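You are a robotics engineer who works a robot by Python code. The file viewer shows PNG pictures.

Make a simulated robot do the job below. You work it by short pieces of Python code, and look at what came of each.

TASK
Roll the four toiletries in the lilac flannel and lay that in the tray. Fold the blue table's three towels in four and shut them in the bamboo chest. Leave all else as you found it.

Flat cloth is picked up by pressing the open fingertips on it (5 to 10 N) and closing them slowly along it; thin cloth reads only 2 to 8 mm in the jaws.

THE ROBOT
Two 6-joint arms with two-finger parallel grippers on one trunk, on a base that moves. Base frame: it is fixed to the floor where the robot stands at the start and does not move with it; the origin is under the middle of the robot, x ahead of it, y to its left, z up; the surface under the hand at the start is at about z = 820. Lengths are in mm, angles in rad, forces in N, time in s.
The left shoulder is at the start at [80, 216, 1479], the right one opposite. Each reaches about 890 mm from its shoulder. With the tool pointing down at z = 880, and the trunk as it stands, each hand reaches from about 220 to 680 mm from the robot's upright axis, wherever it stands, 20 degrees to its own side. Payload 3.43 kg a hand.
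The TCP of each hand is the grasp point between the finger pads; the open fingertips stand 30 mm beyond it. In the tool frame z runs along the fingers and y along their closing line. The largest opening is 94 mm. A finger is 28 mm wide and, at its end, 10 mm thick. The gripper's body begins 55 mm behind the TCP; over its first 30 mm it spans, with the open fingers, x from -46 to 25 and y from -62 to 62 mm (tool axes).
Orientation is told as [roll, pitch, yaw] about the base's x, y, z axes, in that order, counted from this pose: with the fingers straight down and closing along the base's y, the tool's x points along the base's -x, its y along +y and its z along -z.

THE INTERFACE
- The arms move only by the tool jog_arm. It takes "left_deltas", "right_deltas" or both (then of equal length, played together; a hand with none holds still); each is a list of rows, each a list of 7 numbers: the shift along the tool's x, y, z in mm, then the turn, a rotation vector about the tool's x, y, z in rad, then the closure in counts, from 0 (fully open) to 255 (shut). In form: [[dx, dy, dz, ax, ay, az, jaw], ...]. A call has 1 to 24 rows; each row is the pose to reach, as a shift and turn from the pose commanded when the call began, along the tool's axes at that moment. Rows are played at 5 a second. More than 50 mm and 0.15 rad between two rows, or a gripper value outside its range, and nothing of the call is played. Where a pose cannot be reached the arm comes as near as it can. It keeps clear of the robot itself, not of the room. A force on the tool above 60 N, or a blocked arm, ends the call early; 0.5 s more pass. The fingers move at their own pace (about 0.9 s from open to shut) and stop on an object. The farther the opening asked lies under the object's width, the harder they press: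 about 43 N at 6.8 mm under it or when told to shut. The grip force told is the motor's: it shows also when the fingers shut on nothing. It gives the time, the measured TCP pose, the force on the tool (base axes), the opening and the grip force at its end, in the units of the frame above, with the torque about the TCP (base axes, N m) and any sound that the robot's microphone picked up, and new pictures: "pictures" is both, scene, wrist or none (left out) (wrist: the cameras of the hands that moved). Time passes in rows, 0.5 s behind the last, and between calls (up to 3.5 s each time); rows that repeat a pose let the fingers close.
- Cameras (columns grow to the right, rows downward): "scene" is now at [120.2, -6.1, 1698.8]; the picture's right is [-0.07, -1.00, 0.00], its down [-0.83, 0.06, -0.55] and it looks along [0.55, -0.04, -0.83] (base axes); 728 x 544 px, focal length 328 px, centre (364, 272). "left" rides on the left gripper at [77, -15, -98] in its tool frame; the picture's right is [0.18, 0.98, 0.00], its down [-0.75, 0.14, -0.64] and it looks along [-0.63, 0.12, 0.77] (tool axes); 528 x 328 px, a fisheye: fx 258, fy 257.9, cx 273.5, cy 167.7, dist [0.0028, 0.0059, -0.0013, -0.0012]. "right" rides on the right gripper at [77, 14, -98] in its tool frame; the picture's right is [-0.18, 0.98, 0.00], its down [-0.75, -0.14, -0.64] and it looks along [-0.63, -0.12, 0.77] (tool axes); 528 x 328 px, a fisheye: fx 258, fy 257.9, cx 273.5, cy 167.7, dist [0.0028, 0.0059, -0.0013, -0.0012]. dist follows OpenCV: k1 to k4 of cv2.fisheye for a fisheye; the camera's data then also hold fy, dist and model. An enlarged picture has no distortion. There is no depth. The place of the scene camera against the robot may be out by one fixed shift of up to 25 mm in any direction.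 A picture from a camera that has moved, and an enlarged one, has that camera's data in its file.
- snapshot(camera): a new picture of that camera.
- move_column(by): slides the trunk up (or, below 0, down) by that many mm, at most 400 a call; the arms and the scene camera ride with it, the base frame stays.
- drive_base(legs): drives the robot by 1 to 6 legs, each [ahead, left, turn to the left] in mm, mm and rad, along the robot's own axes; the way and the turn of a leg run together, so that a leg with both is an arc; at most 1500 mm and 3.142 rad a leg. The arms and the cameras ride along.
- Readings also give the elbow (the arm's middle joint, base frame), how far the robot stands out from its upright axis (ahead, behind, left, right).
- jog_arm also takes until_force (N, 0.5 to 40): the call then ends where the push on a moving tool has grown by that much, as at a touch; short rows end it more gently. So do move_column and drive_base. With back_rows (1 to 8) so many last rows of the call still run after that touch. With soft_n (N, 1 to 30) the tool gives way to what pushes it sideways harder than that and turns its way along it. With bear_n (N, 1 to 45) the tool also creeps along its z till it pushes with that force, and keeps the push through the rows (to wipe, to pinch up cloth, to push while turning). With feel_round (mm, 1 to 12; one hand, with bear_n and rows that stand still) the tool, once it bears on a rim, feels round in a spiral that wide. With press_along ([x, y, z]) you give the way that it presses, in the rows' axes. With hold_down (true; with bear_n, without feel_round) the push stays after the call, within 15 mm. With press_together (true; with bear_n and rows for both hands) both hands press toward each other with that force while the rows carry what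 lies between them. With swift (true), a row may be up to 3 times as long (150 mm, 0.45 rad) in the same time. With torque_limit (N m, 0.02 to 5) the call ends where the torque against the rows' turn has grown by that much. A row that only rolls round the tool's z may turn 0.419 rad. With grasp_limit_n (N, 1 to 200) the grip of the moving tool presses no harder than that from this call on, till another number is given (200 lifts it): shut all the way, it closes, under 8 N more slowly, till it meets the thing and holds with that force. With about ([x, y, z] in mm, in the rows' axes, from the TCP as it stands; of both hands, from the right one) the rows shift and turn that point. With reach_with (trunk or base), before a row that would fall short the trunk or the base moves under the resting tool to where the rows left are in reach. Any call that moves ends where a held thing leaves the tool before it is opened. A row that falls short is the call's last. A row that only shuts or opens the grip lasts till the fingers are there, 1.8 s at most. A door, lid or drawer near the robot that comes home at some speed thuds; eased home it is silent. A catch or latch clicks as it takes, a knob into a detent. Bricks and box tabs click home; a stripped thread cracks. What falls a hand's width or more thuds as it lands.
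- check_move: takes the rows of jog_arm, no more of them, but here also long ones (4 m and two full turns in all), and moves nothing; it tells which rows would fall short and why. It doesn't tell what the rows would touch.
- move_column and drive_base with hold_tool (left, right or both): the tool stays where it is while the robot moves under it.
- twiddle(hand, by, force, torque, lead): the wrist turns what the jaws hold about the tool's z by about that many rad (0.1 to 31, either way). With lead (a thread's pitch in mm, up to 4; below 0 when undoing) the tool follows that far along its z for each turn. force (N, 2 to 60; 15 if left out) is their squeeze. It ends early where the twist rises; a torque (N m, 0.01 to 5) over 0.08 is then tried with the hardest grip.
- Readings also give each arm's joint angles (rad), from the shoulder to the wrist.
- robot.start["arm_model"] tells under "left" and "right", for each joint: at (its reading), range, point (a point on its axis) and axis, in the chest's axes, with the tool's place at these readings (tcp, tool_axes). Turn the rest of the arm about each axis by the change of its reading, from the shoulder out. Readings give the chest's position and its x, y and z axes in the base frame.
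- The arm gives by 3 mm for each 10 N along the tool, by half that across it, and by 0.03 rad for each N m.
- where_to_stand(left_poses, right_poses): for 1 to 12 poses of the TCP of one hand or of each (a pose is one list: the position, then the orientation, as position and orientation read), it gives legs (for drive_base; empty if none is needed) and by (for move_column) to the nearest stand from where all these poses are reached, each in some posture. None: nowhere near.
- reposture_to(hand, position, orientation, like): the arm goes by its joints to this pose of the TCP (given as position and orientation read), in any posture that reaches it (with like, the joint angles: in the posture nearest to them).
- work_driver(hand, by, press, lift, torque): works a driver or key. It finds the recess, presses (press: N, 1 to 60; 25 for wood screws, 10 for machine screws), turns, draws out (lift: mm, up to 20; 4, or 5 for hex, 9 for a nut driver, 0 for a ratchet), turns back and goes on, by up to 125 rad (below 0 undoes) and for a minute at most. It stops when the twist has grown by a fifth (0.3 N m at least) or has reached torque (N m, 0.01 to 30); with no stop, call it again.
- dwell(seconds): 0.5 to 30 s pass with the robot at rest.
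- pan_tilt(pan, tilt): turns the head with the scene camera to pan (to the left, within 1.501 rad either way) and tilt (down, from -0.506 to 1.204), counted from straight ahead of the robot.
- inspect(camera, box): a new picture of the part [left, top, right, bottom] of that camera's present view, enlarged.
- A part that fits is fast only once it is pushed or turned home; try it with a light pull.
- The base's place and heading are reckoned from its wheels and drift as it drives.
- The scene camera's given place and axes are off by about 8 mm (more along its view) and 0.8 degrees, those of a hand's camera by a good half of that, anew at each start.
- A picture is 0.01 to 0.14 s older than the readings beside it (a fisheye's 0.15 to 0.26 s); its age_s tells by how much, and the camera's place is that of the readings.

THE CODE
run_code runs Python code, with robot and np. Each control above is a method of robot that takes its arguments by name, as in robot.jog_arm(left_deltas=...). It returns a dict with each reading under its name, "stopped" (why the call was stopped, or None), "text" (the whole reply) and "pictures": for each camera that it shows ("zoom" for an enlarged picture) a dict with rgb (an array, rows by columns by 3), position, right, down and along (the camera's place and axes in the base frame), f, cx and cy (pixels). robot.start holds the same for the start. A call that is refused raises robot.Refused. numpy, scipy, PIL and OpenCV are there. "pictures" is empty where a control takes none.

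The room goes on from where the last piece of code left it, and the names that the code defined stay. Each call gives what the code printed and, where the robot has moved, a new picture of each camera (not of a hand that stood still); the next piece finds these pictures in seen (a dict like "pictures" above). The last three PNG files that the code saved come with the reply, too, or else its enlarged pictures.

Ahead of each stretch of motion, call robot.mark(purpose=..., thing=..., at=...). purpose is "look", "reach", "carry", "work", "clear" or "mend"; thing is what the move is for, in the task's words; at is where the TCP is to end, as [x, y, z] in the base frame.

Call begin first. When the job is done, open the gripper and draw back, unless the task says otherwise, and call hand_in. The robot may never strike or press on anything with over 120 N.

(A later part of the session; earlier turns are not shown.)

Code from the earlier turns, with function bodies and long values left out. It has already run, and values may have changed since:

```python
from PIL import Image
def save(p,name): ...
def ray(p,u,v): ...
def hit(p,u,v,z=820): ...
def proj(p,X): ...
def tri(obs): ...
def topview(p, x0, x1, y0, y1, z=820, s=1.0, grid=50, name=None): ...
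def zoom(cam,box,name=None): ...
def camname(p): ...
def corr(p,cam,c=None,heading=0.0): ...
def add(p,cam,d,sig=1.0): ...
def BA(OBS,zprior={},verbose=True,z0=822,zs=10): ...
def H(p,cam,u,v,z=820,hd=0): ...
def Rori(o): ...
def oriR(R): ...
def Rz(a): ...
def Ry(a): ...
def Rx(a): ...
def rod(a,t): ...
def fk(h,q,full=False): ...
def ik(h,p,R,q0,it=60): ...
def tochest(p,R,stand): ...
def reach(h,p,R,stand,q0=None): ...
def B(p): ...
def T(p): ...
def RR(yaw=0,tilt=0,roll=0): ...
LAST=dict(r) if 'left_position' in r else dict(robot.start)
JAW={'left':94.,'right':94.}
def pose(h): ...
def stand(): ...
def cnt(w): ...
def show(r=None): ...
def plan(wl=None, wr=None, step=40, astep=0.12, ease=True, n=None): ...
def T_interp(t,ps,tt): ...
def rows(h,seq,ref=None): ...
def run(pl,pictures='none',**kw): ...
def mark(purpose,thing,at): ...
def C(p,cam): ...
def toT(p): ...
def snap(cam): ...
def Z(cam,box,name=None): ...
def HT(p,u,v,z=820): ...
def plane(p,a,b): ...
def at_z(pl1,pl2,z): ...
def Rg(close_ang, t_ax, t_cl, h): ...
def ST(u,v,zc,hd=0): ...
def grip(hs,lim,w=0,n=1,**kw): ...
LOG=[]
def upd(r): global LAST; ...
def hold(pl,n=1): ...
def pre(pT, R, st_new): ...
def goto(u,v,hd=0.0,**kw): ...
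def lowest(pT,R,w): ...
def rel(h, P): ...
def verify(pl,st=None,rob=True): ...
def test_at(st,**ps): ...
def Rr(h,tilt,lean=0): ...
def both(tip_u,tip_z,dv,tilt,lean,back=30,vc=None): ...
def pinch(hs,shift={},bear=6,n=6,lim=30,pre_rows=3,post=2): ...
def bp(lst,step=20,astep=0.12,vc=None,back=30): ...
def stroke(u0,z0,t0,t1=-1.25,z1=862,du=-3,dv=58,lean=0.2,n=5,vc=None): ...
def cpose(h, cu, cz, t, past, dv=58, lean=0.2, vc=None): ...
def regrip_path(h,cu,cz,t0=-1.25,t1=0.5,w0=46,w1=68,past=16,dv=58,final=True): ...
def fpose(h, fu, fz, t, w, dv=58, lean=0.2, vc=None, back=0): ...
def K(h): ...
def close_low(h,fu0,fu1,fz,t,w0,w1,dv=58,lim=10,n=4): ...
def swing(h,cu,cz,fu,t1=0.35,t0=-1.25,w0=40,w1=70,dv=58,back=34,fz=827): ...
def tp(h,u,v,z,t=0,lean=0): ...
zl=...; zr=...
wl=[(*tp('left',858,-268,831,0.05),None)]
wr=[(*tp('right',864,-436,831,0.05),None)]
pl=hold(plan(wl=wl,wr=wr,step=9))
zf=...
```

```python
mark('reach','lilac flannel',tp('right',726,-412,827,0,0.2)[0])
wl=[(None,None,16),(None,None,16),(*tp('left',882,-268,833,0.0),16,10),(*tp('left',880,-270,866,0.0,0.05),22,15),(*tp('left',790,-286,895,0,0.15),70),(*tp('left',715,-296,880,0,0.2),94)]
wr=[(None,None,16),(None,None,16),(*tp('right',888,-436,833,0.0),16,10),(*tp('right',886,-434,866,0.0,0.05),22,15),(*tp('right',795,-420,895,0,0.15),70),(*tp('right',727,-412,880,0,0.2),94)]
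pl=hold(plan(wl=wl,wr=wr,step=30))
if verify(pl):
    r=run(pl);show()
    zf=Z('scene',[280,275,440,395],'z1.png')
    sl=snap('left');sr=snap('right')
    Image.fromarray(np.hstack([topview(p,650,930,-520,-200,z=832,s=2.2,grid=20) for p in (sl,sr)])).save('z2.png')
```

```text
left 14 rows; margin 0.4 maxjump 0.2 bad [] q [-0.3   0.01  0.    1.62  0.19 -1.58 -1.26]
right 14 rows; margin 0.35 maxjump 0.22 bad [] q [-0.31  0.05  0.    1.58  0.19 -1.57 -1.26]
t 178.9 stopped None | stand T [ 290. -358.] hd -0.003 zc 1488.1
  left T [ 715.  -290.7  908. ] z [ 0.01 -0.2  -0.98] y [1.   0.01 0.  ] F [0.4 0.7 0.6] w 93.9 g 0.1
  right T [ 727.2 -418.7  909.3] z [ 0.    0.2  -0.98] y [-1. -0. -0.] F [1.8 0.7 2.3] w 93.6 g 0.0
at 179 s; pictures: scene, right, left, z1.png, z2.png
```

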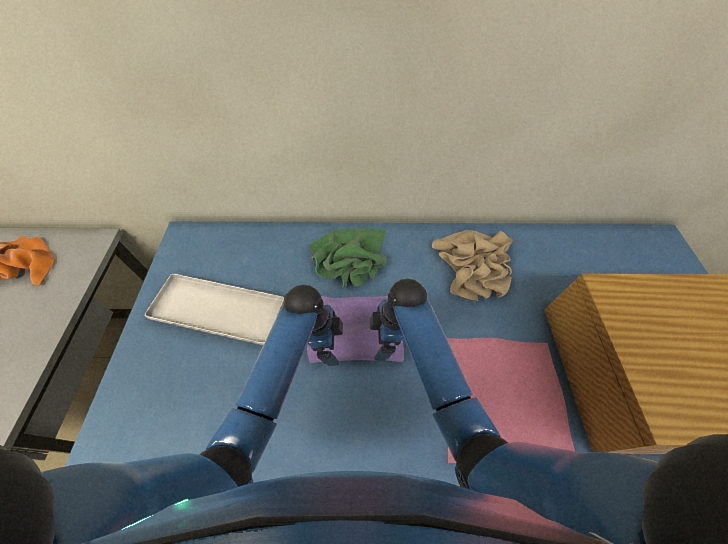

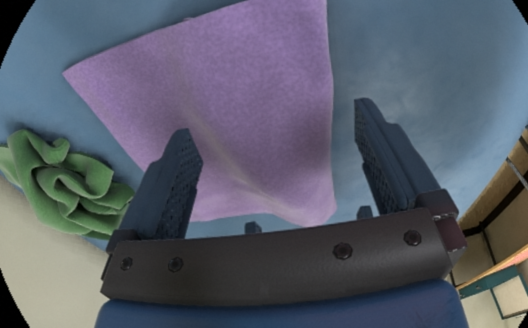

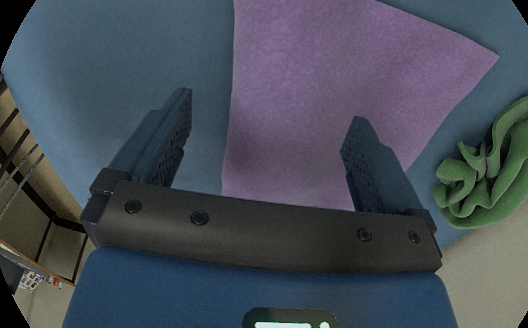

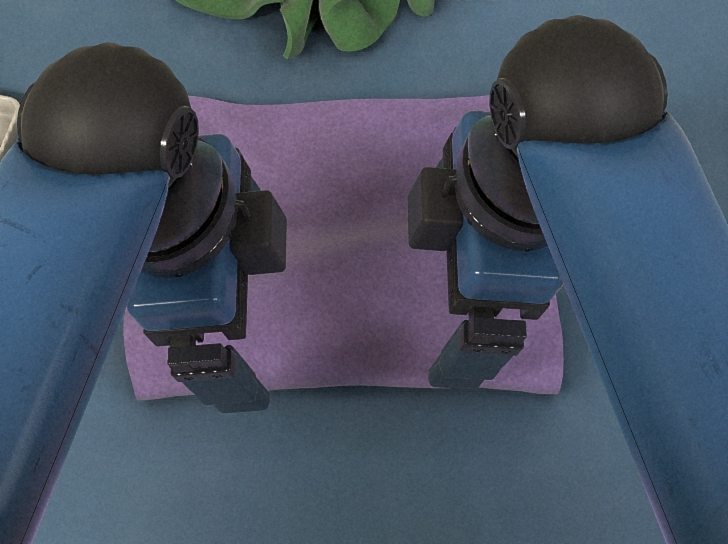

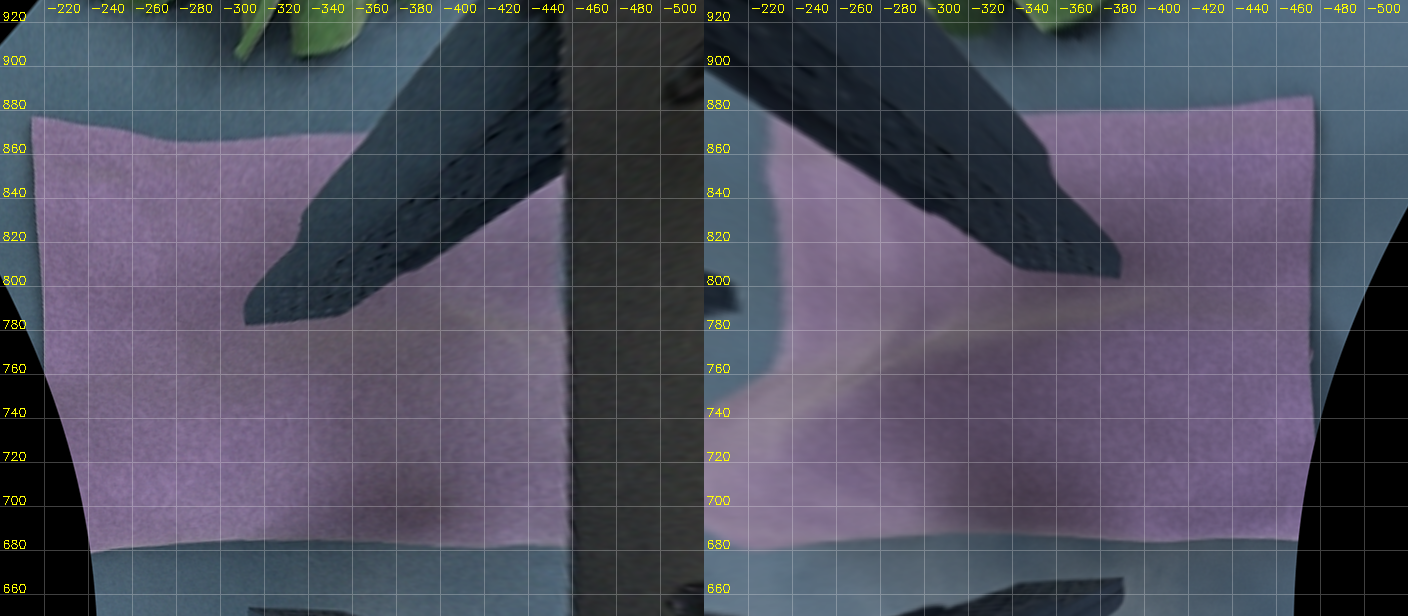

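```python
pl=plan(wl=[(*tp('left',720,-296,850,0,0.2),94,15),(*tp('left',720,-296,827,0,0.2),94,8)],wr=[(*tp('right',728.5,-412,850,0,0.2),94,15),(*tp('right',728.5,-412,827,0,0.2),94,8)])
if verify(pl):
    r=run(pl,until_force=9);show()
    if not r['stopped']:
        seq={}
        for h,u0,u1,v in (('left',720,715,-296),('right',728.5,719,-412)):
            seq[h]=[]
            for i in range(1,7):
                p,R=tp(h,u0+(u1-u0)*i/6,v,827,0,0.2);seq[h].append((B(p),R,94-(94-48)*i/6))
            seq[h].append((*seq[h][-1][:2],0))
        r=run(seq,grasp_limit_n=10);show()
    zf=Z('scene',[280,275,440,395],'z1.png')
    zr=Z('right',[140,0,380,160],'z2.png');zl=Z('left',[160,0,400,160],'z3.png')
```

```text
left 6 rows; margin 0.47 maxjump 0.06 bad [] q [-0.3   0.05  0.    1.42  0.19 -1.41 -1.3 ]
right 6 rows; margin 0.47 maxjump 0.06 bad [] q [-0.31  0.08  0.    1.38  0.19 -1.4  -1.29]
t 181.5 stopped None | stand T [ 290. -358.] hd -0.003 zc 1488.1
  left T [ 719.8 -289.9  856.5] z [ 0.   -0.2  -0.98] y [ 1. -0.  0.] F [-1.9  0.2 -0.6] w 93.9 g 0.4
  right T [ 728.5 -417.7  857.6] z [ 0.01  0.2  -0.98] y [-1.    0.   -0.01] F [-0.6  1.   3.2] w 93.6 g 0.0
t 185.9 stopped None | stand T [ 290. -358.] hd -0.003 zc 1488.1
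  left T [ 714.7 -290.1  857. ] z [-0.01 -0.2  -0.98] y [ 1.   -0.   -0.01] F [-1.6 -0.5  0.3] w 39.7 g 7.1
  right T [ 720.8 -417.1  857.6] z [ 0.    0.2  -0.98] y [-1.  0. -0.] F [2.8 2.7 5.1] w 39.7 g 7.8
at 186 s; pictures: scene, right, left, z1.png, z2.png, z3.png
```

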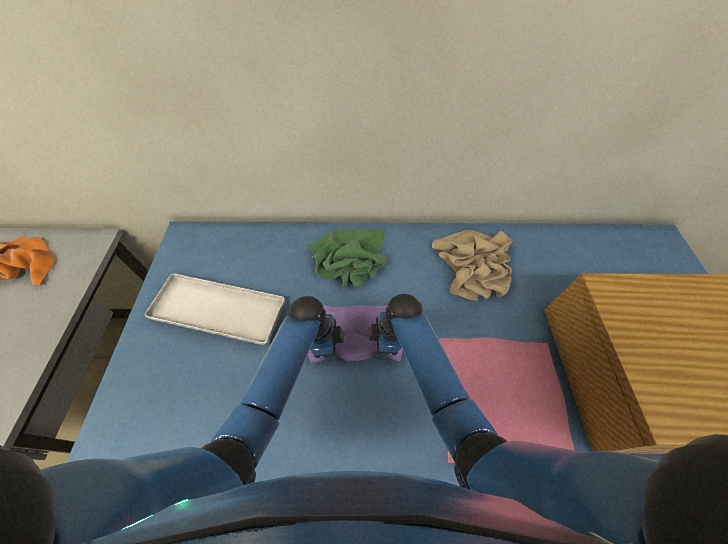

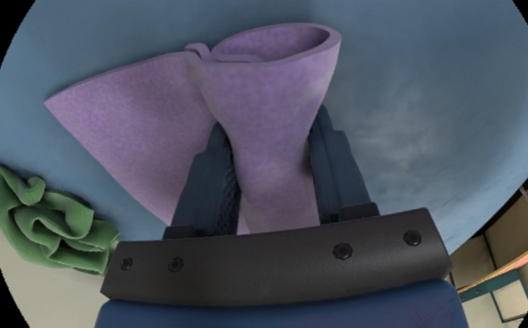

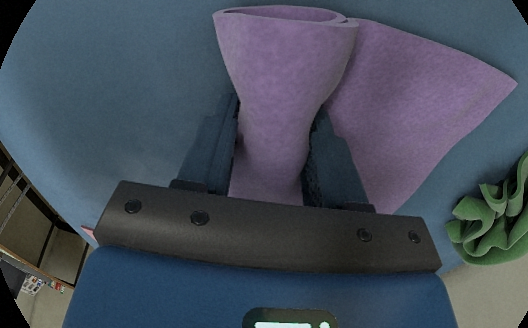

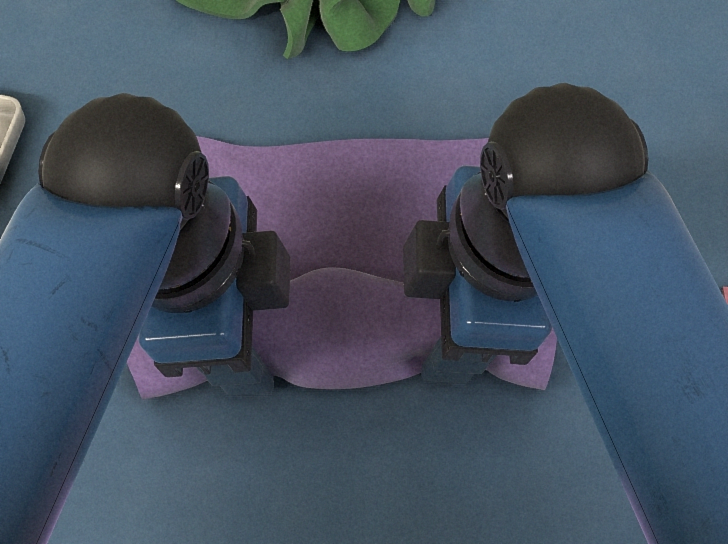

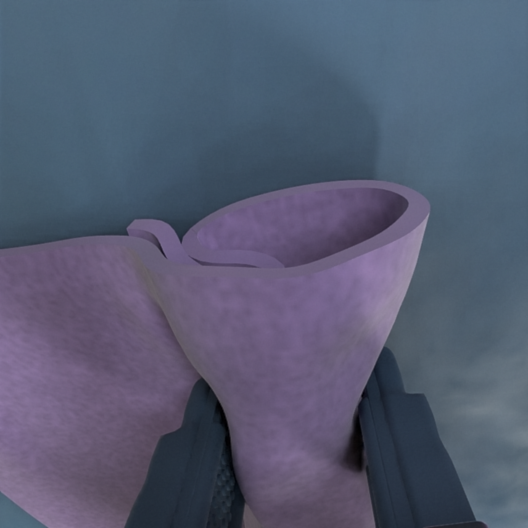

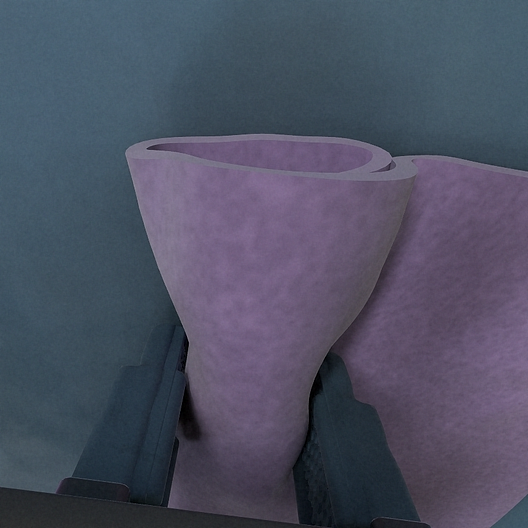

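```python
VC=-354
pl=hold(bp([(712,860,58,-0.03,0.2,None,14),(680,925,58,-0.15,0.2,None),(640,955,58,-0.3,0.2,None),(655,918,58,-0.55,0.2,None),(690,890,58,-0.9,0.2,None),(728,872,58,-1.15,0.2,None),(755,865,58,-1.25,0.2,None)],step=20,astep=0.1),1)
if verify(pl):
    mark('work','lilac flannel',both(755,865,58,-1.25,0.2)['right'][0])
    r=run(pl);show()
    zf=Z('scene',[280,285,440,405],'z1.png')
    zr=Z('right',[140,0,420,160],'z2.png');zl=Z('left',[120,0,400,160],'z3.png')
```

```text
left 21 rows; margin 0.41 maxjump 0.43 bad [] q [-0.58 -0.26  0.    1.31 -2.04 -0.4   0.69]
right 21 rows; margin 0.42 maxjump 0.42 bad [] q [-0.6  -0.25  0.    1.3  -2.02 -0.41  0.68]
t 187.9 stopped stopped in row 7 (left hand): the held thing left the tool; the commanded pose is now the measured one | stand T [ 290. -358.] hd -0.003 zc 1488.1
  left T [ 681.  -290.3  948. ] z [ 0.14 -0.19 -0.97] y [0.99 0.01 0.14] F [-1.9  1.4 -3.3] w 28.2 g 0.0
  right T [ 679.2 -418.8  946.6] z [ 0.13  0.2  -0.97] y [-0.99  0.   -0.13] F [-1.1  2.4  0.1] w 28.8 g 0.1
  >> stopped in row 7 (left hand): the held thing left the tool; the commanded pose is now the measured one
at 188 s; pictures: scene, right, left, z1.png, z2.png, z3.png
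```

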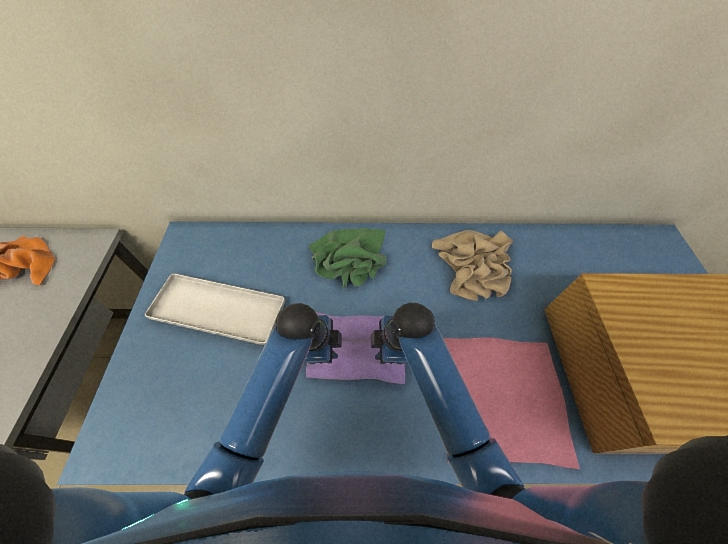

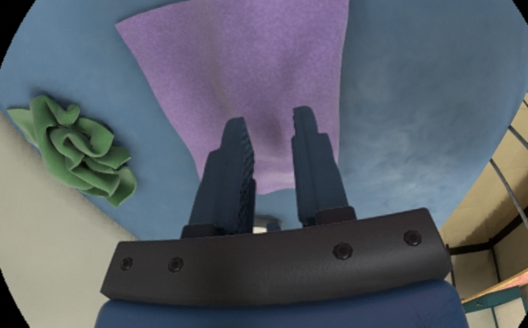

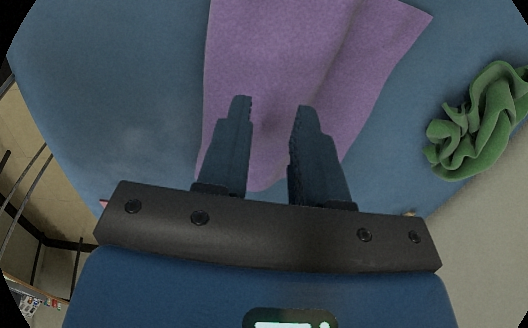

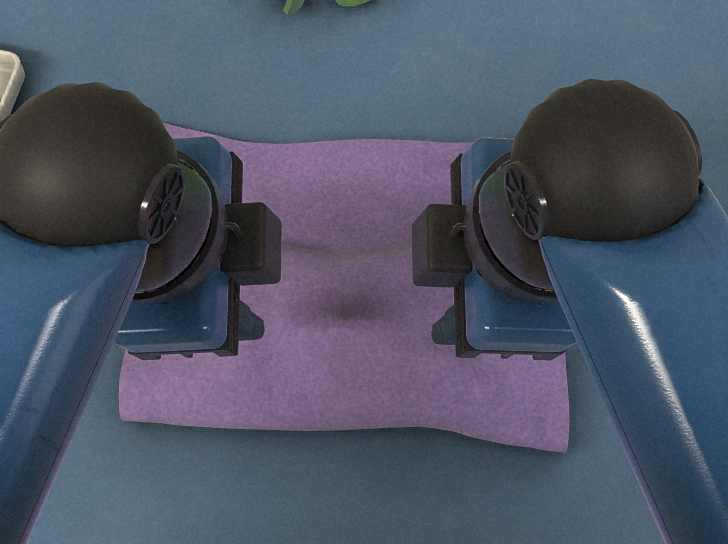

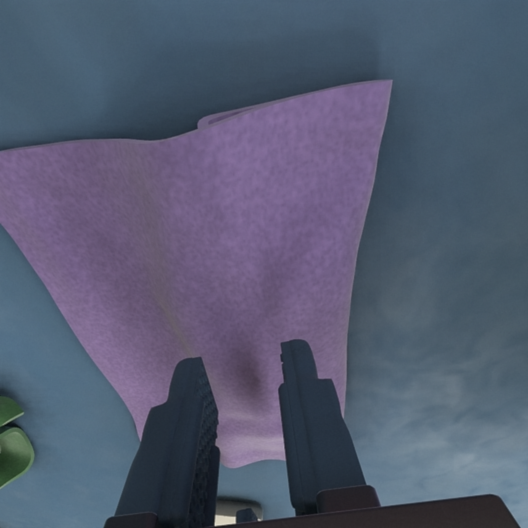

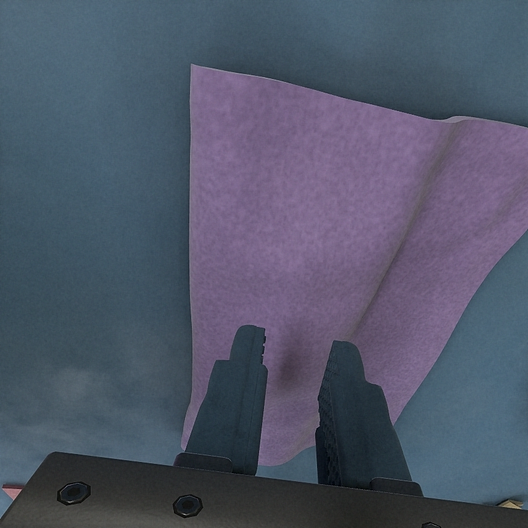

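```python
JAW['left']=LAST['left_width'];JAW['right']=LAST['right_width']
wl_=Z('left',[0,0,528,328]);wr_=Z('right',[0,0,528,328])
sl=snap('left');sr=snap('right')
Image.fromarray(np.hstack([topview(p,590,880,-520,-200,z=828,s=1.7,grid=20) for p in (sl,zf,sr)])).save('z2.png')
print(LOG[-2]['text'][:700])
```

```text
t: 185.9
left_position: [738.1, -224.0, 857.0]
left_orientation: [-0.007, -0.201, -1.482]
left_contact_force: [-1.6, -0.6, 0.3]
left_torque: [-0.12, 0.0, -0.01]
left_width: 39.7
left_grip_force: 7.1
left_joint angles: [-0.302, 0.037, 0.0, 1.431, 0.195, -1.417, -1.293]
left_elbow: [431.0, -117.0, 1127.0]
right_position: [755.7, -349.9, 857.6]
right_orientation: [-0.002, -0.202, 1.662]
right_contact_force: [2.5, 2.9, 5.1]
right_torque: [-0.34, -0.09, -0.07]
right_width: 39.7
right_grip_force: 7.8
right_joint angles: [-0.316, 0.056, 0.0, 1.41, 0.195, -1.405, -1.285]
right_elbow: [472.0, -514.0, 1128.0]
left joints allow a turn about the tool's z of: [1.571, -4.189]
right joints allow a turn abo
at 189 s; pictures: z2.png
```

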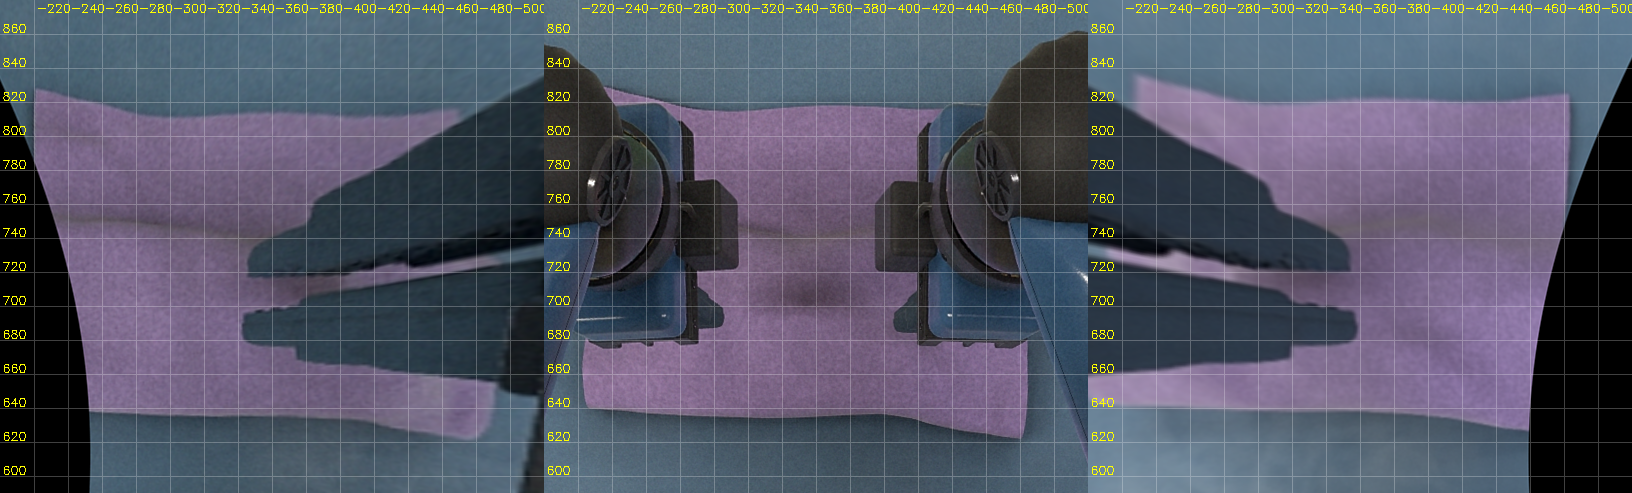

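```python
pr=proj(sr,[720,-465,828])[0];pl_=proj(sl,[720,-205,828])[0];print(pr,pl_)
zr=Z('right',[180,0,370,60],'z1.png');zl=Z('left',[190,0,400,60],'z2.png')
Image.fromarray(np.hstack([wl_['rgb'],wr_['rgb']]).astype(np.uint8)).resize((1584,792),Image.LANCZOS).save('z3.png')
```

```text
[224.67589699   7.97593773] [330.92912698 -41.46861445]
at 189 s; pictures: z1.png, z2.png, z3.png
```

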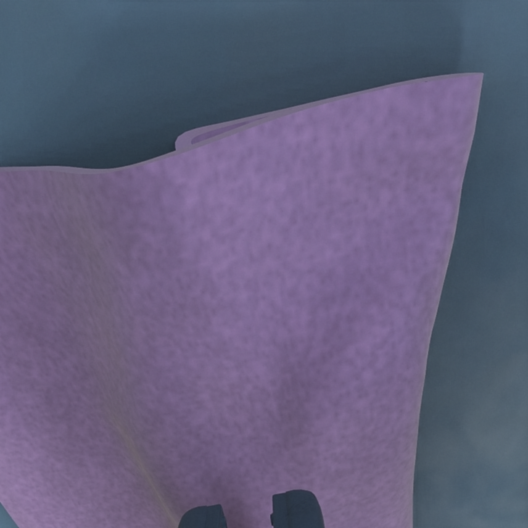

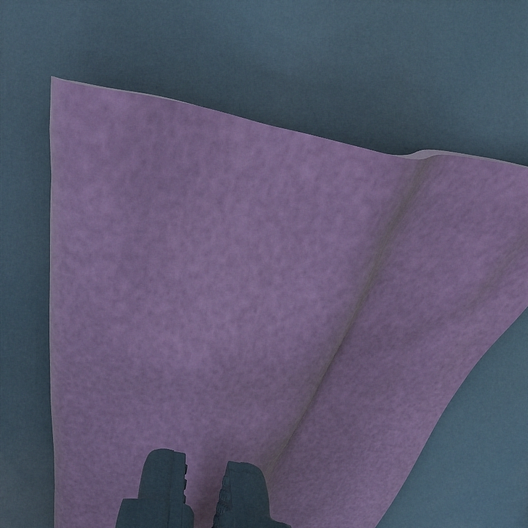

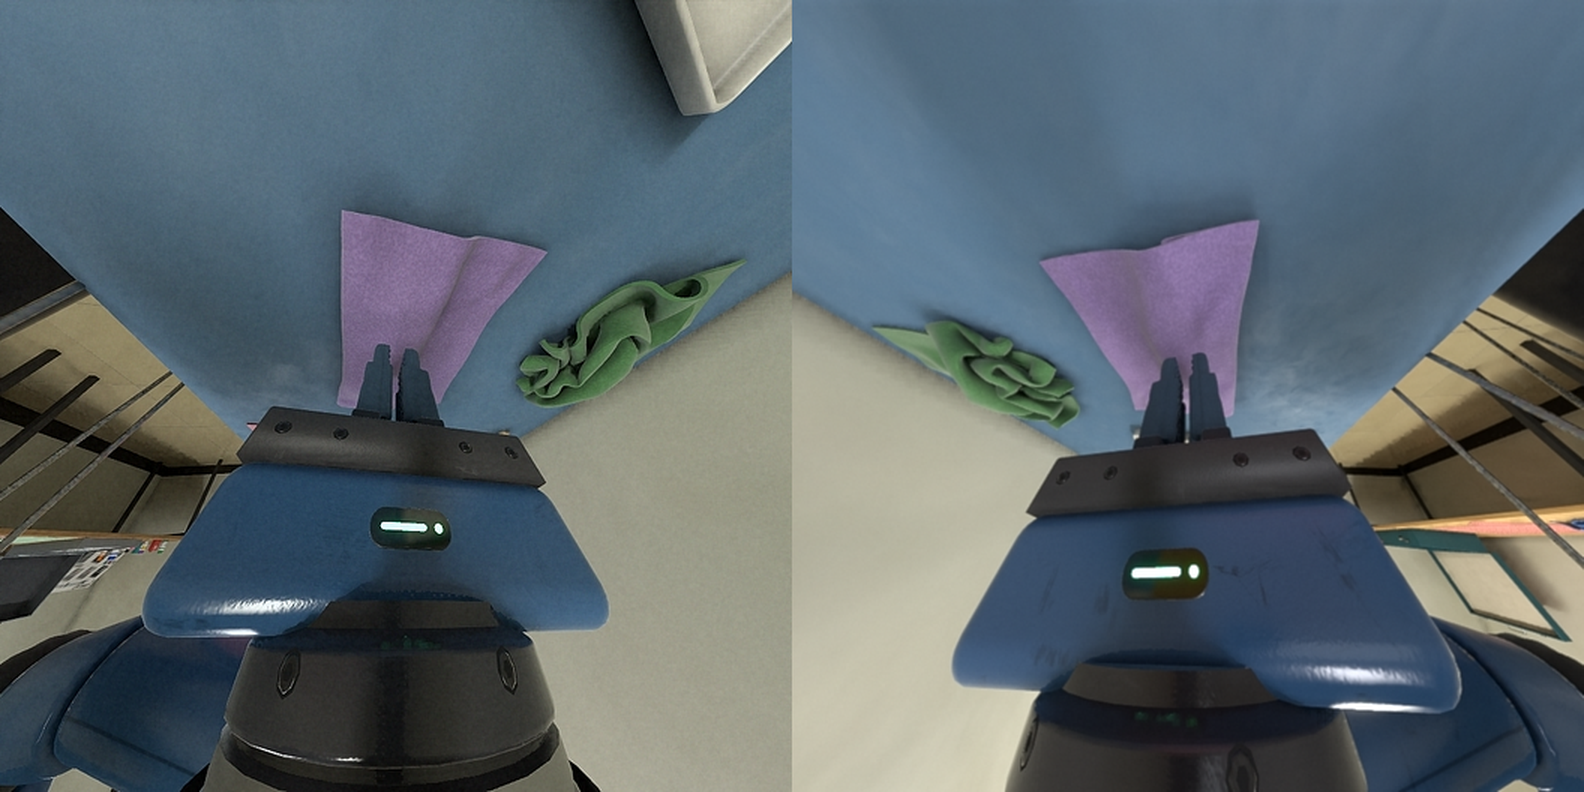

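```python
print(HT(zr,178,140,830),HT(zr,482,74,835),HT(zl,52,77,835))
JAW['left']=JAW['right']=0
mark('mend','lilac flannel',tp('right',852,-420,824)[0])
pl=plan(wl=[(*tp('left',780,-255,875),0),(*tp('left',795,-252,845),0,15),(*tp('left',795,-252,826),0,9)],wr=[(*tp('right',780,-421,875),0),(*tp('right',797,-420,845),0,15),(*tp('right',797,-420,826),0,9)],step=30)
if verify(pl):
    r=run(hold(pl));show()
    def drag(d,n=6,bear=4,pre_rows=2):
        pl={}
        for h,dd in d.items():
            p,R=pose(h);w=JAW[h];pl[h]=[(p,R,w)]*pre_rows+[(p+B(dd)*(i/n),R,w) for i in range(1,n+1)]+[(p+B(dd),R,w)]
        return run(pl,bear_n=bear)
    r=drag({'left':[50,-2,0],'right':[58,-2,0]},n=7,bear=5);show()
    zf=Z('scene',[280,285,440,405],'z1.png')
    topview(zf,600,880,-520,-200,z=835,s=2.2,grid=20,name='z2.png')
```

```text
[ 701.2 -477.9  830. ] [ 625.3 -478.7  835. ] [ 640.5 -224.8  835. ]
left 10 rows; margin 0.41 maxjump 0.13 bad [] q [-0.25  0.26  0.    1.15  0.   -1.41 -1.31]
right 10 rows; margin 0.41 maxjump 0.14 bad [] q [-0.35  0.31  0.    1.07  0.   -1.39 -1.23]
t 191.6 stopped None | stand T [ 290. -358.] hd -0.003 zc 1488.1
  left T [ 794.7 -251.9  856. ] z [-0. -0. -1.] y [ 1. -0.  0.] F [-0.9  0.4 -0.2] w 0.0 g 19.8
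  right T [ 796.6 -420.   856.5] z [ 0.  0. -1.] y [-1.  0.  0.] F [0.1 0.6 0.8] w 0.0 g 9.4
t 194.0 stopped None | stand T [ 290. -358.] hd -0.003 zc 1488.1
  left T [ 843.6 -254.7  854.1] z [ 0. -0. -1.] y [ 1. -0.  0.] F [-0.9  1.   3.5] w 0.0 g 20.1
  right T [ 853.5 -422.   853.9] z [ 0.  0. -1.] y [-1. -0.  0.] F [-0.3  1.1  5.3] w 0.0 g 10.4
at 194 s; pictures: scene, right, left, z1.png, z2.png
```

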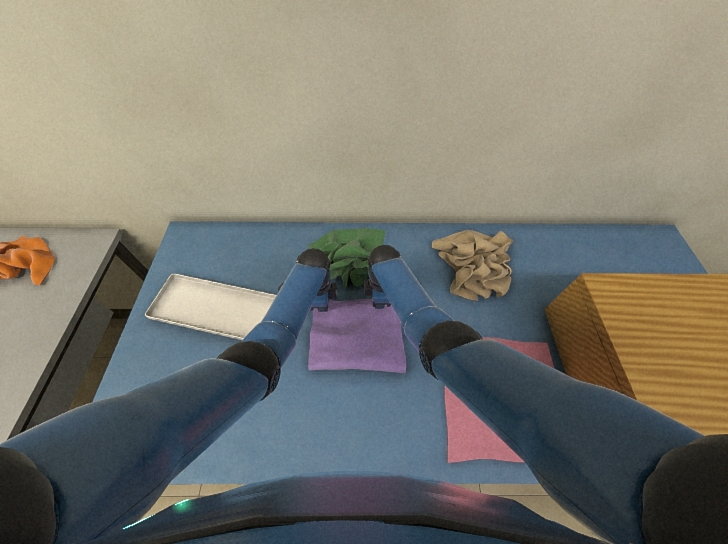

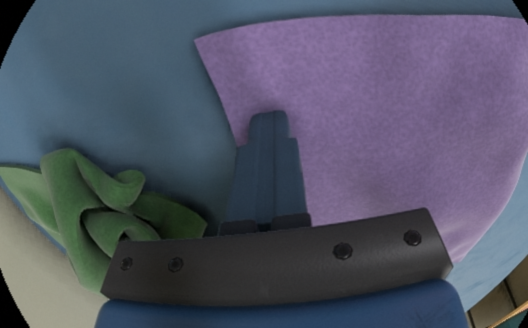

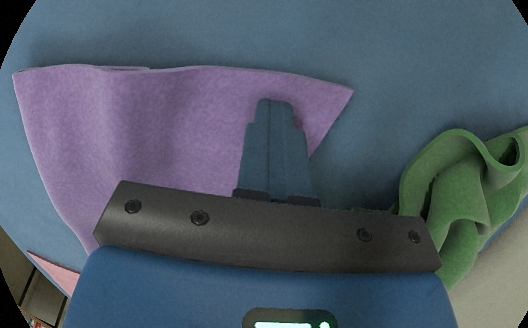

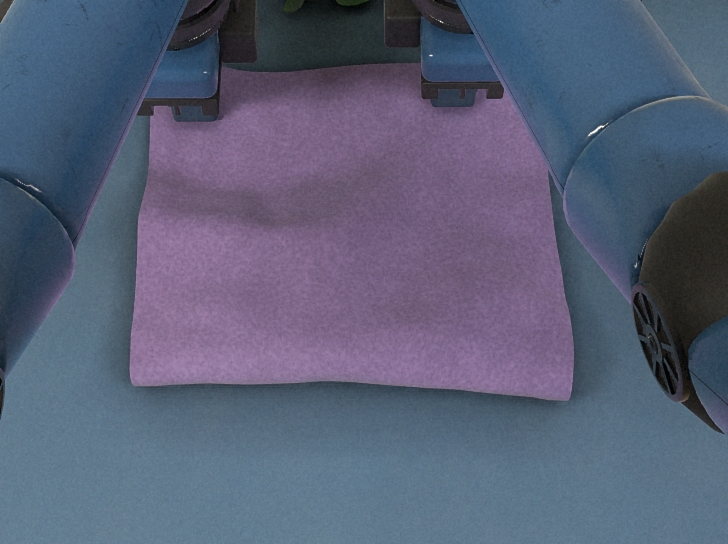

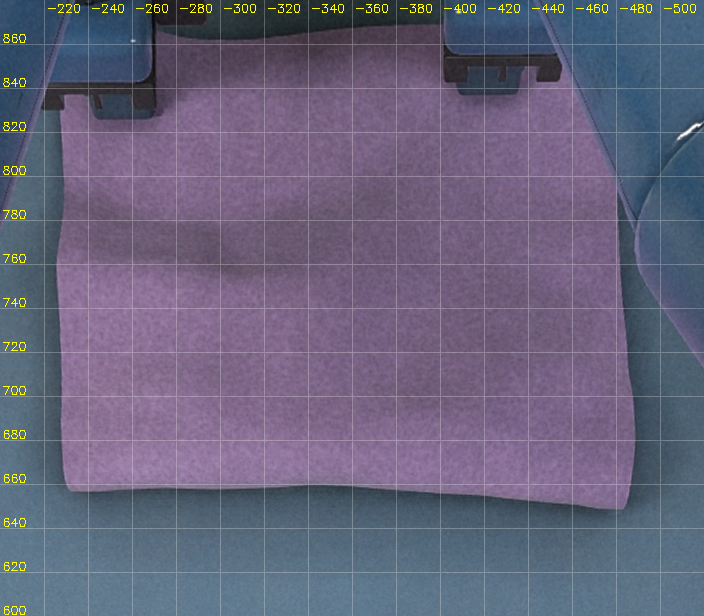

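```python
zl=Z('left',[0,30,200,120],'z1.png');zr=Z('right',[340,0,528,100],'z2.png')
sl=snap('left');print(HT(sl,150,69,823),HT(sl,100,67,826),HT(sl,14,73,832))
```

```text
[ 770.3 -229.2  823. ] [ 738.2 -228.2  826. ] [ 660.7 -229.   832. ]
at 194 s; pictures: z1.png, z2.png
```

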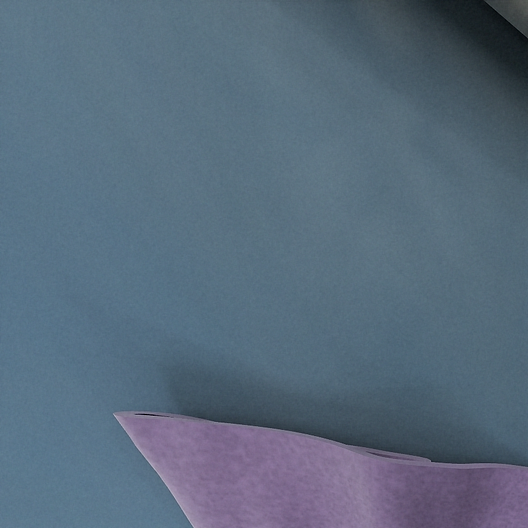

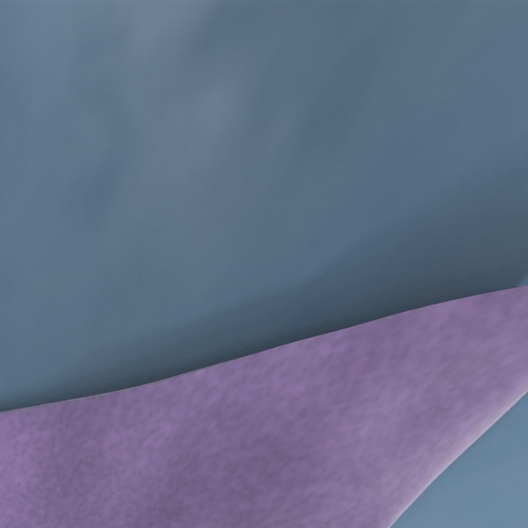

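```python
sr=snap('right');print(HT(sl,312,155,823),HT(sl,353,90,823),HT(sr,232,140,823),HT(sr,196,40,823))
mark('mend','lilac flannel',tp('right',490,-436,828)[0])
pl=plan(wl=[(*tp('left',844,-258,830),10,8),(*tp('left',843,-266,830),28,8),(*tp('left',843,-266,826),28,8),(None,None,28)],wr=[(*tp('right',852,-425,830),10,8),(*tp('right',849,-434,830),28,8),(*tp('right',849,-434,826),28,8),(None,None,28)])
r=run(hold(pl),grasp_limit_n=30);show()
r=pinch(['left','right'],{'left':[-11,0,0],'right':[-11,0,0]});show()
```

```text
[ 872.4 -271.6  823. ] [ 882.9 -223.1  823. ] [ 879.8 -420.   823. ] [ 881.9 -482.4  823. ]
t 195.3 stopped None | stand T [ 290. -358.] hd -0.003 zc 1488.1
  left T [ 843.8 -265.3  855. ] z [-0.  0. -1.] y [ 1. -0. -0.] F [-0.1  0.7  1.6] w 28.2 g 0.1
  right T [ 850.  -433.8  855.1] z [ 0.  0. -1.] y [-1. -0.  0.] F [0.4 1.9 2. ] w 27.0 g 0.1
t 198.3 stopped None | stand T [ 290. -358.] hd -0.003 zc 1488.1
  left T [ 834.  -265.7  855.1] z [-0. -0. -1.] y [ 1. -0. -0.] F [-1.3  0.2  6.4] w 4.7 g 27.3
  right T [ 838.7 -433.6  854.5] z [ 0.01  0.01 -1.  ] y [-1.  0. -0.] F [2.  3.1 6. ] w 4.0 g 27.2
at 198 s; pictures: scene, right, left
```

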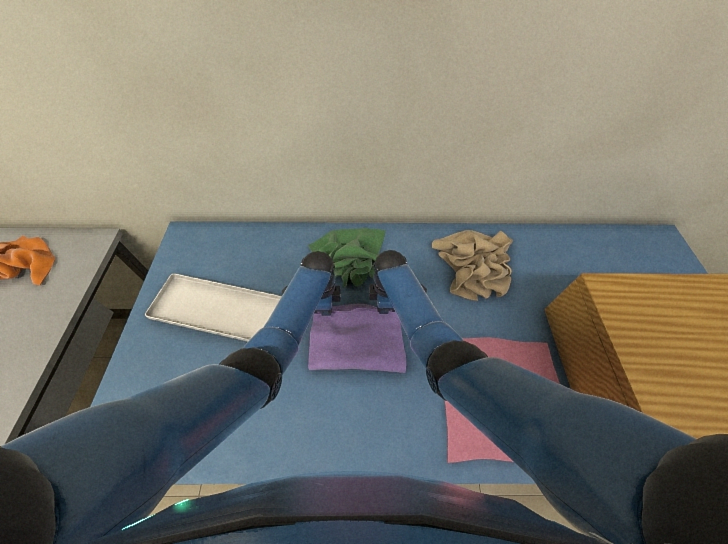

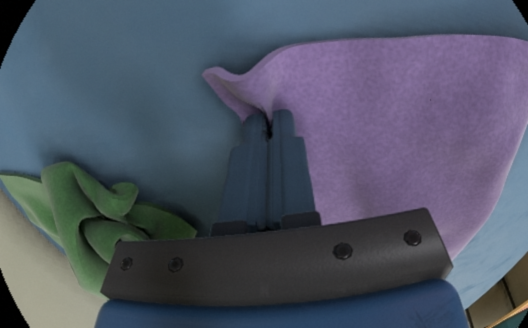

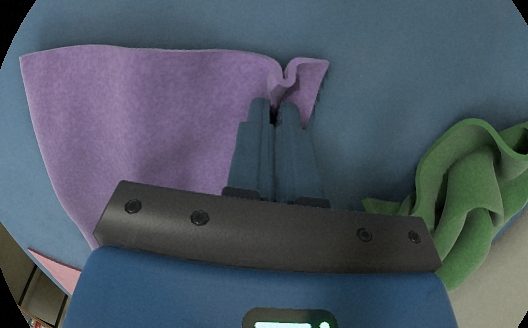

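```python
L=[(822,865,0),(770,935,-0.1),(670,970,-0.2),(570,935,-0.2),(510,870,-0.1),(492,834,0)]
wl=[(*tp('left',u,-266-i*1.6,z,t),None) for i,(u,z,t) in enumerate(L)]
wr=[(*tp('right',u+(4-i*2),-434-i*1.6,z,t),None) for i,(u,z,t) in enumerate(L)]
pl=hold(plan(wl=wl,wr=wr,step=26),1)
if verify(pl):
    r=run(pl);show()
    zf=Z('scene',[280,310,440,430],'z1.png')
    topview(zf,600,820,-520,-200,z=828,s=2.6,grid=20,name='z2.png')
```

```text
left 21 rows; margin 0.25 maxjump 0.16 bad [] q [-0.82 -0.46  0.    1.9   0.   -1.44 -0.74]
right 21 rows; margin 0.25 maxjump 0.17 bad [] q [-0.84 -0.48  0.    1.91  0.   -1.43 -0.74]
t 202.8 stopped None | stand T [ 290. -358.] hd -0.003 zc 1488.1
  left T [ 490.3 -275.5  861.9] z [ 0.    0.01 -1.  ] y [1. 0. 0.] F [0.6 1.7 1.2] w 4.3 g 25.3
  right T [ 485.7 -441.9  863.8] z [-0.   -0.01 -1.  ] y [-1. -0.  0.] F [-0.3 -0.3  3. ] w 3.7 g 26.8
at 203 s; pictures: scene, right, left, z1.png, z2.png
```

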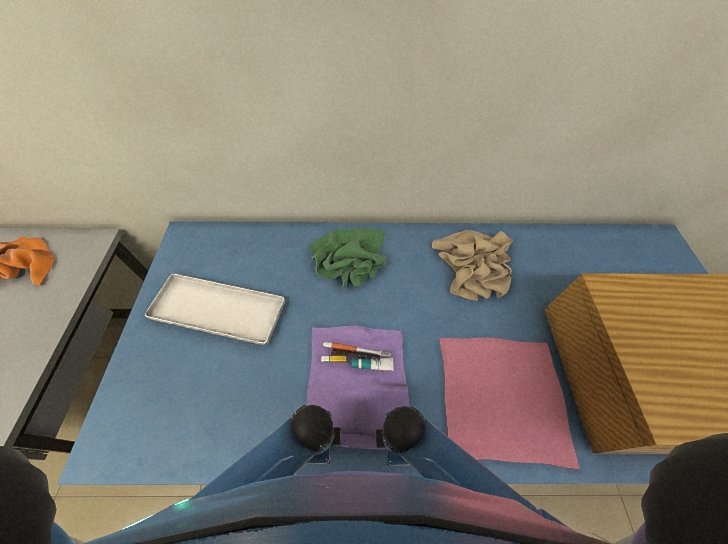

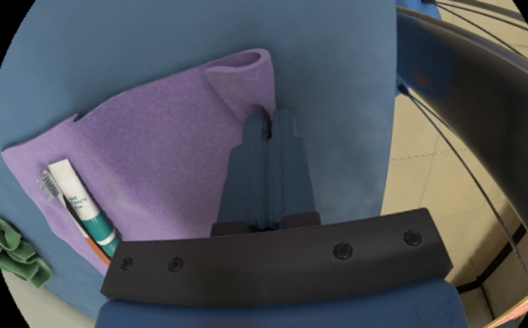

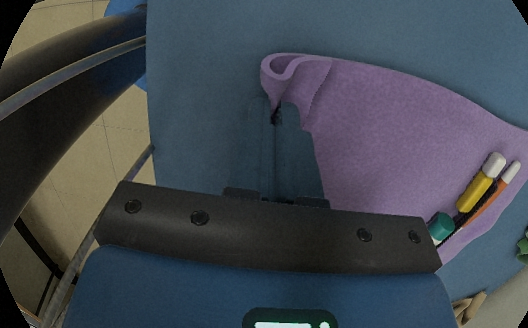

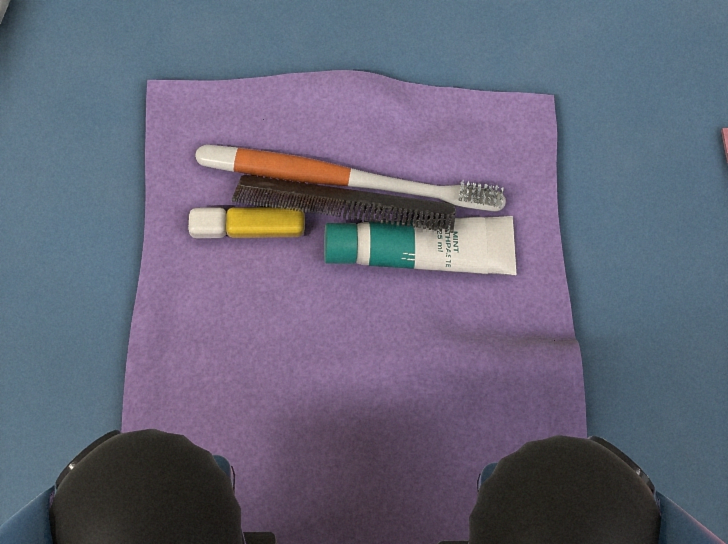

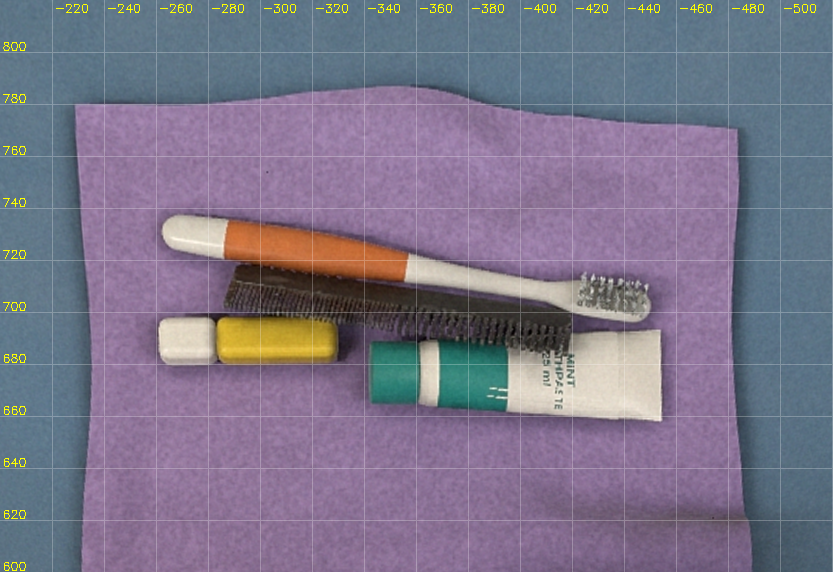

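```python
mark('reach','lilac flannel',tp('right',752,-440,824)[0])
wl=[(*tp('left',484,-275,830),None,8),(None,None,16),(None,None,16),(*tp('left',458,-275,832),16,10),(*tp('left',465,-275,868),18,15),(*tp('left',620,-274,895),20,40),(*tp('left',757,-272,865,0.04),20,35),(*tp('left',759.5,-272,840,0.04),20,12)]
wr=[(*tp('right',480,-442,830),None,8),(None,None,16),(None,None,16),(*tp('right',456,-442,832),16,10),(*tp('right',463,-442,868),18,15),(*tp('right',618,-441,895),20,40),(*tp('right',750,-440,865,0.04),20,35),(*tp('right',752,-440,840,0.04),20,12)]
pl=hold(plan(wl=wl,wr=wr,step=30),1)
if verify(pl):
    r=run(pl);show()
    zf=Z('scene',[270,320,450,490],'z1.png')
    sl=snap('left');sr=snap('right')
    Image.fromarray(np.hstack([topview(p,620,820,-520,-200,z=825,s=2.2,grid=20) for p in (sl,sr)])).save('z2.png')
```

```text
left 20 rows; margin 0.3 maxjump 0.15 bad [] q [-0.32  0.2   0.    1.29  0.01 -1.52 -1.25]
right 20 rows; margin 0.3 maxjump 0.15 bad [] q [-0.33  0.18  0.    1.31  0.01 -1.53 -1.25]
t 206.9 stopped None | stand T [ 290. -358.] hd -0.003 zc 1488.1
  left T [ 761.3 -271.3  867.1] z [-0.04 -0.01 -1.  ] y [ 1.    0.   -0.04] F [-2.2  2.1 -0.3] w 19.2 g 0.1
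  right T [ 754.  -440.9  869. ] z [-0.04  0.   -1.  ] y [-1.   -0.    0.04] F [-0.3  0.7  1.2] w 18.9 g 0.0
at 207 s; pictures: scene, right, left, z1.png, z2.png
```

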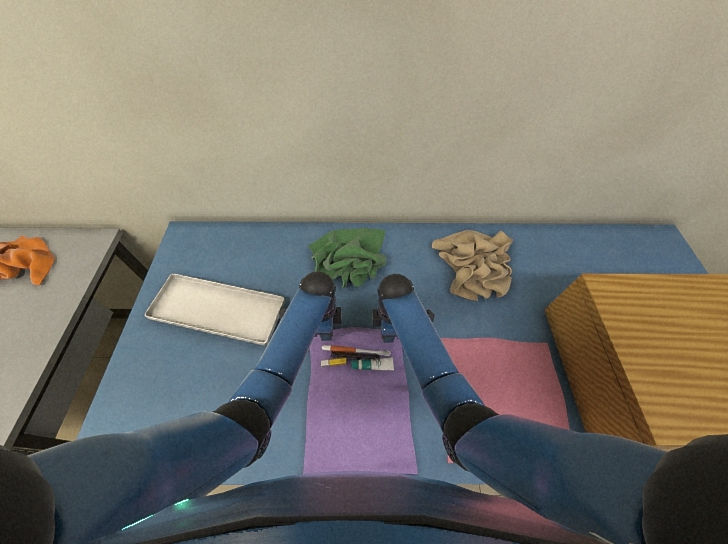

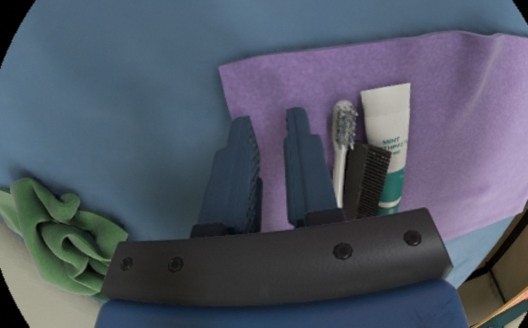

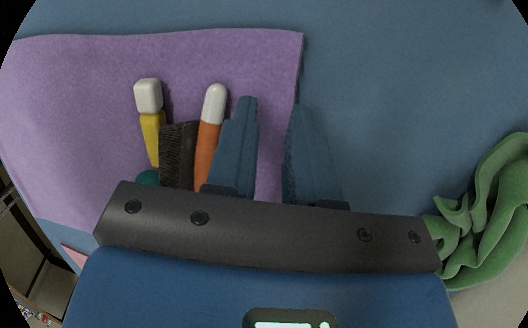

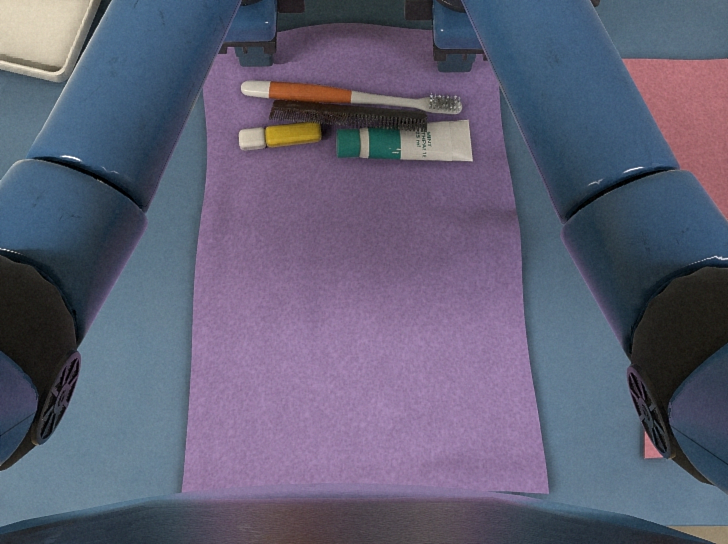

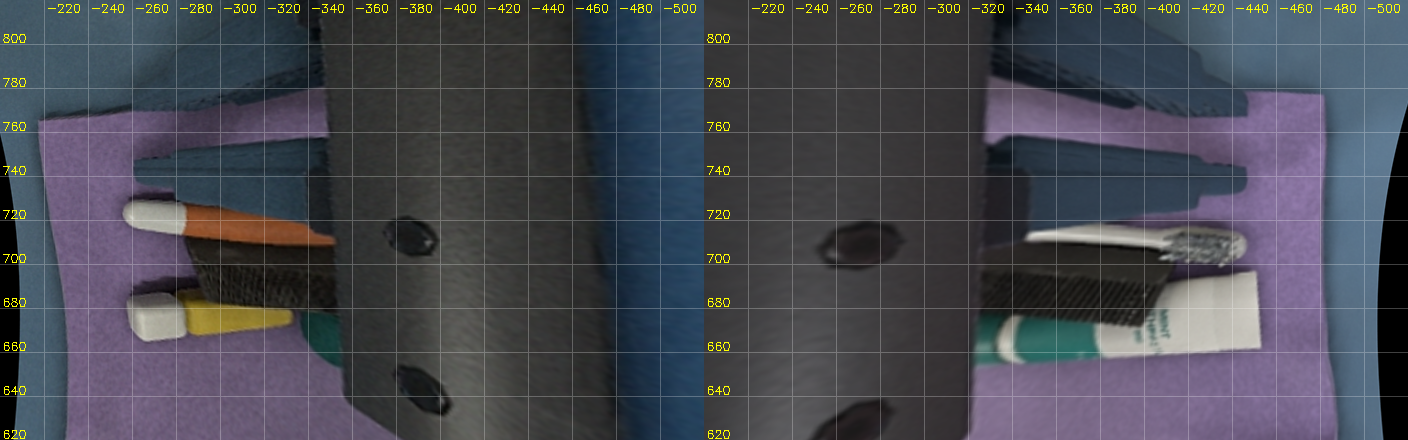

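```python
mark('work','toiletries',tp('right',737,-440,825,0.04)[0])
r=run(hold(plan(wl=[(*tp('left',752,-272,826,0.04),18,6)],wr=[(*tp('right',758.5,-440,826,0.04),19,6)])));show()
seq={}
for h,w1 in (('left',62),('right',61)):
    p,R=pose(h);w0=JAW[h];n=8;seq[h]=[(p,R,w0)]*2
    for i in range(1,n+2):
        wj=w0+(w1-w0)*min(1,i/n);wp=w0+(w1-w0)*min(1,max(0,(i-0.6))/n)
        seq[h].append((p+B([-(wp-w0)/2,0,(wp-w0)/2*0.04]),R,wj))
    seq[h].append(seq[h][-1])
r=run(seq,bear_n=4);show()
zf=Z('scene',[280,310,440,430],'z1.png')
sl=snap('left');sr=snap('right')
Image.fromarray(np.hstack([topview(p,620,820,-520,-200,z=825,s=2.2,grid=20) for p in (sl,sr)])).save('z2.png')
```

```text
t 208.6 stopped None | stand T [ 290. -358.] hd -0.003 zc 1488.1
  left T [ 753.  -272.4  856.7] z [-0.04  0.   -1.  ] y [ 1.    0.   -0.03] F [-1.5  0.8  1.8] w 15.2 g 0.1
  right T [ 759.5 -440.   856.1] z [-0.04  0.   -1.  ] y [-1.   -0.    0.04] F [0.7 1.1 2.4] w 18.9 g 0.1
t 211.8 stopped None | stand T [ 290. -358.] hd -0.003 zc 1488.1
  left T [ 730.8 -272.5  855.1] z [-0.03  0.   -1.  ] y [ 1.   -0.01 -0.03] F [1.3 1.2 3.3] w 61.7 g 0.6
  right T [ 738.2 -439.9  855.1] z [-0.03  0.   -1.  ] y [-1.   -0.    0.03] F [ 0.2 -0.   5. ] w 58.6 g 0.1
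at 212 s; pictures: scene, right, left, z1.png, z2.png
```

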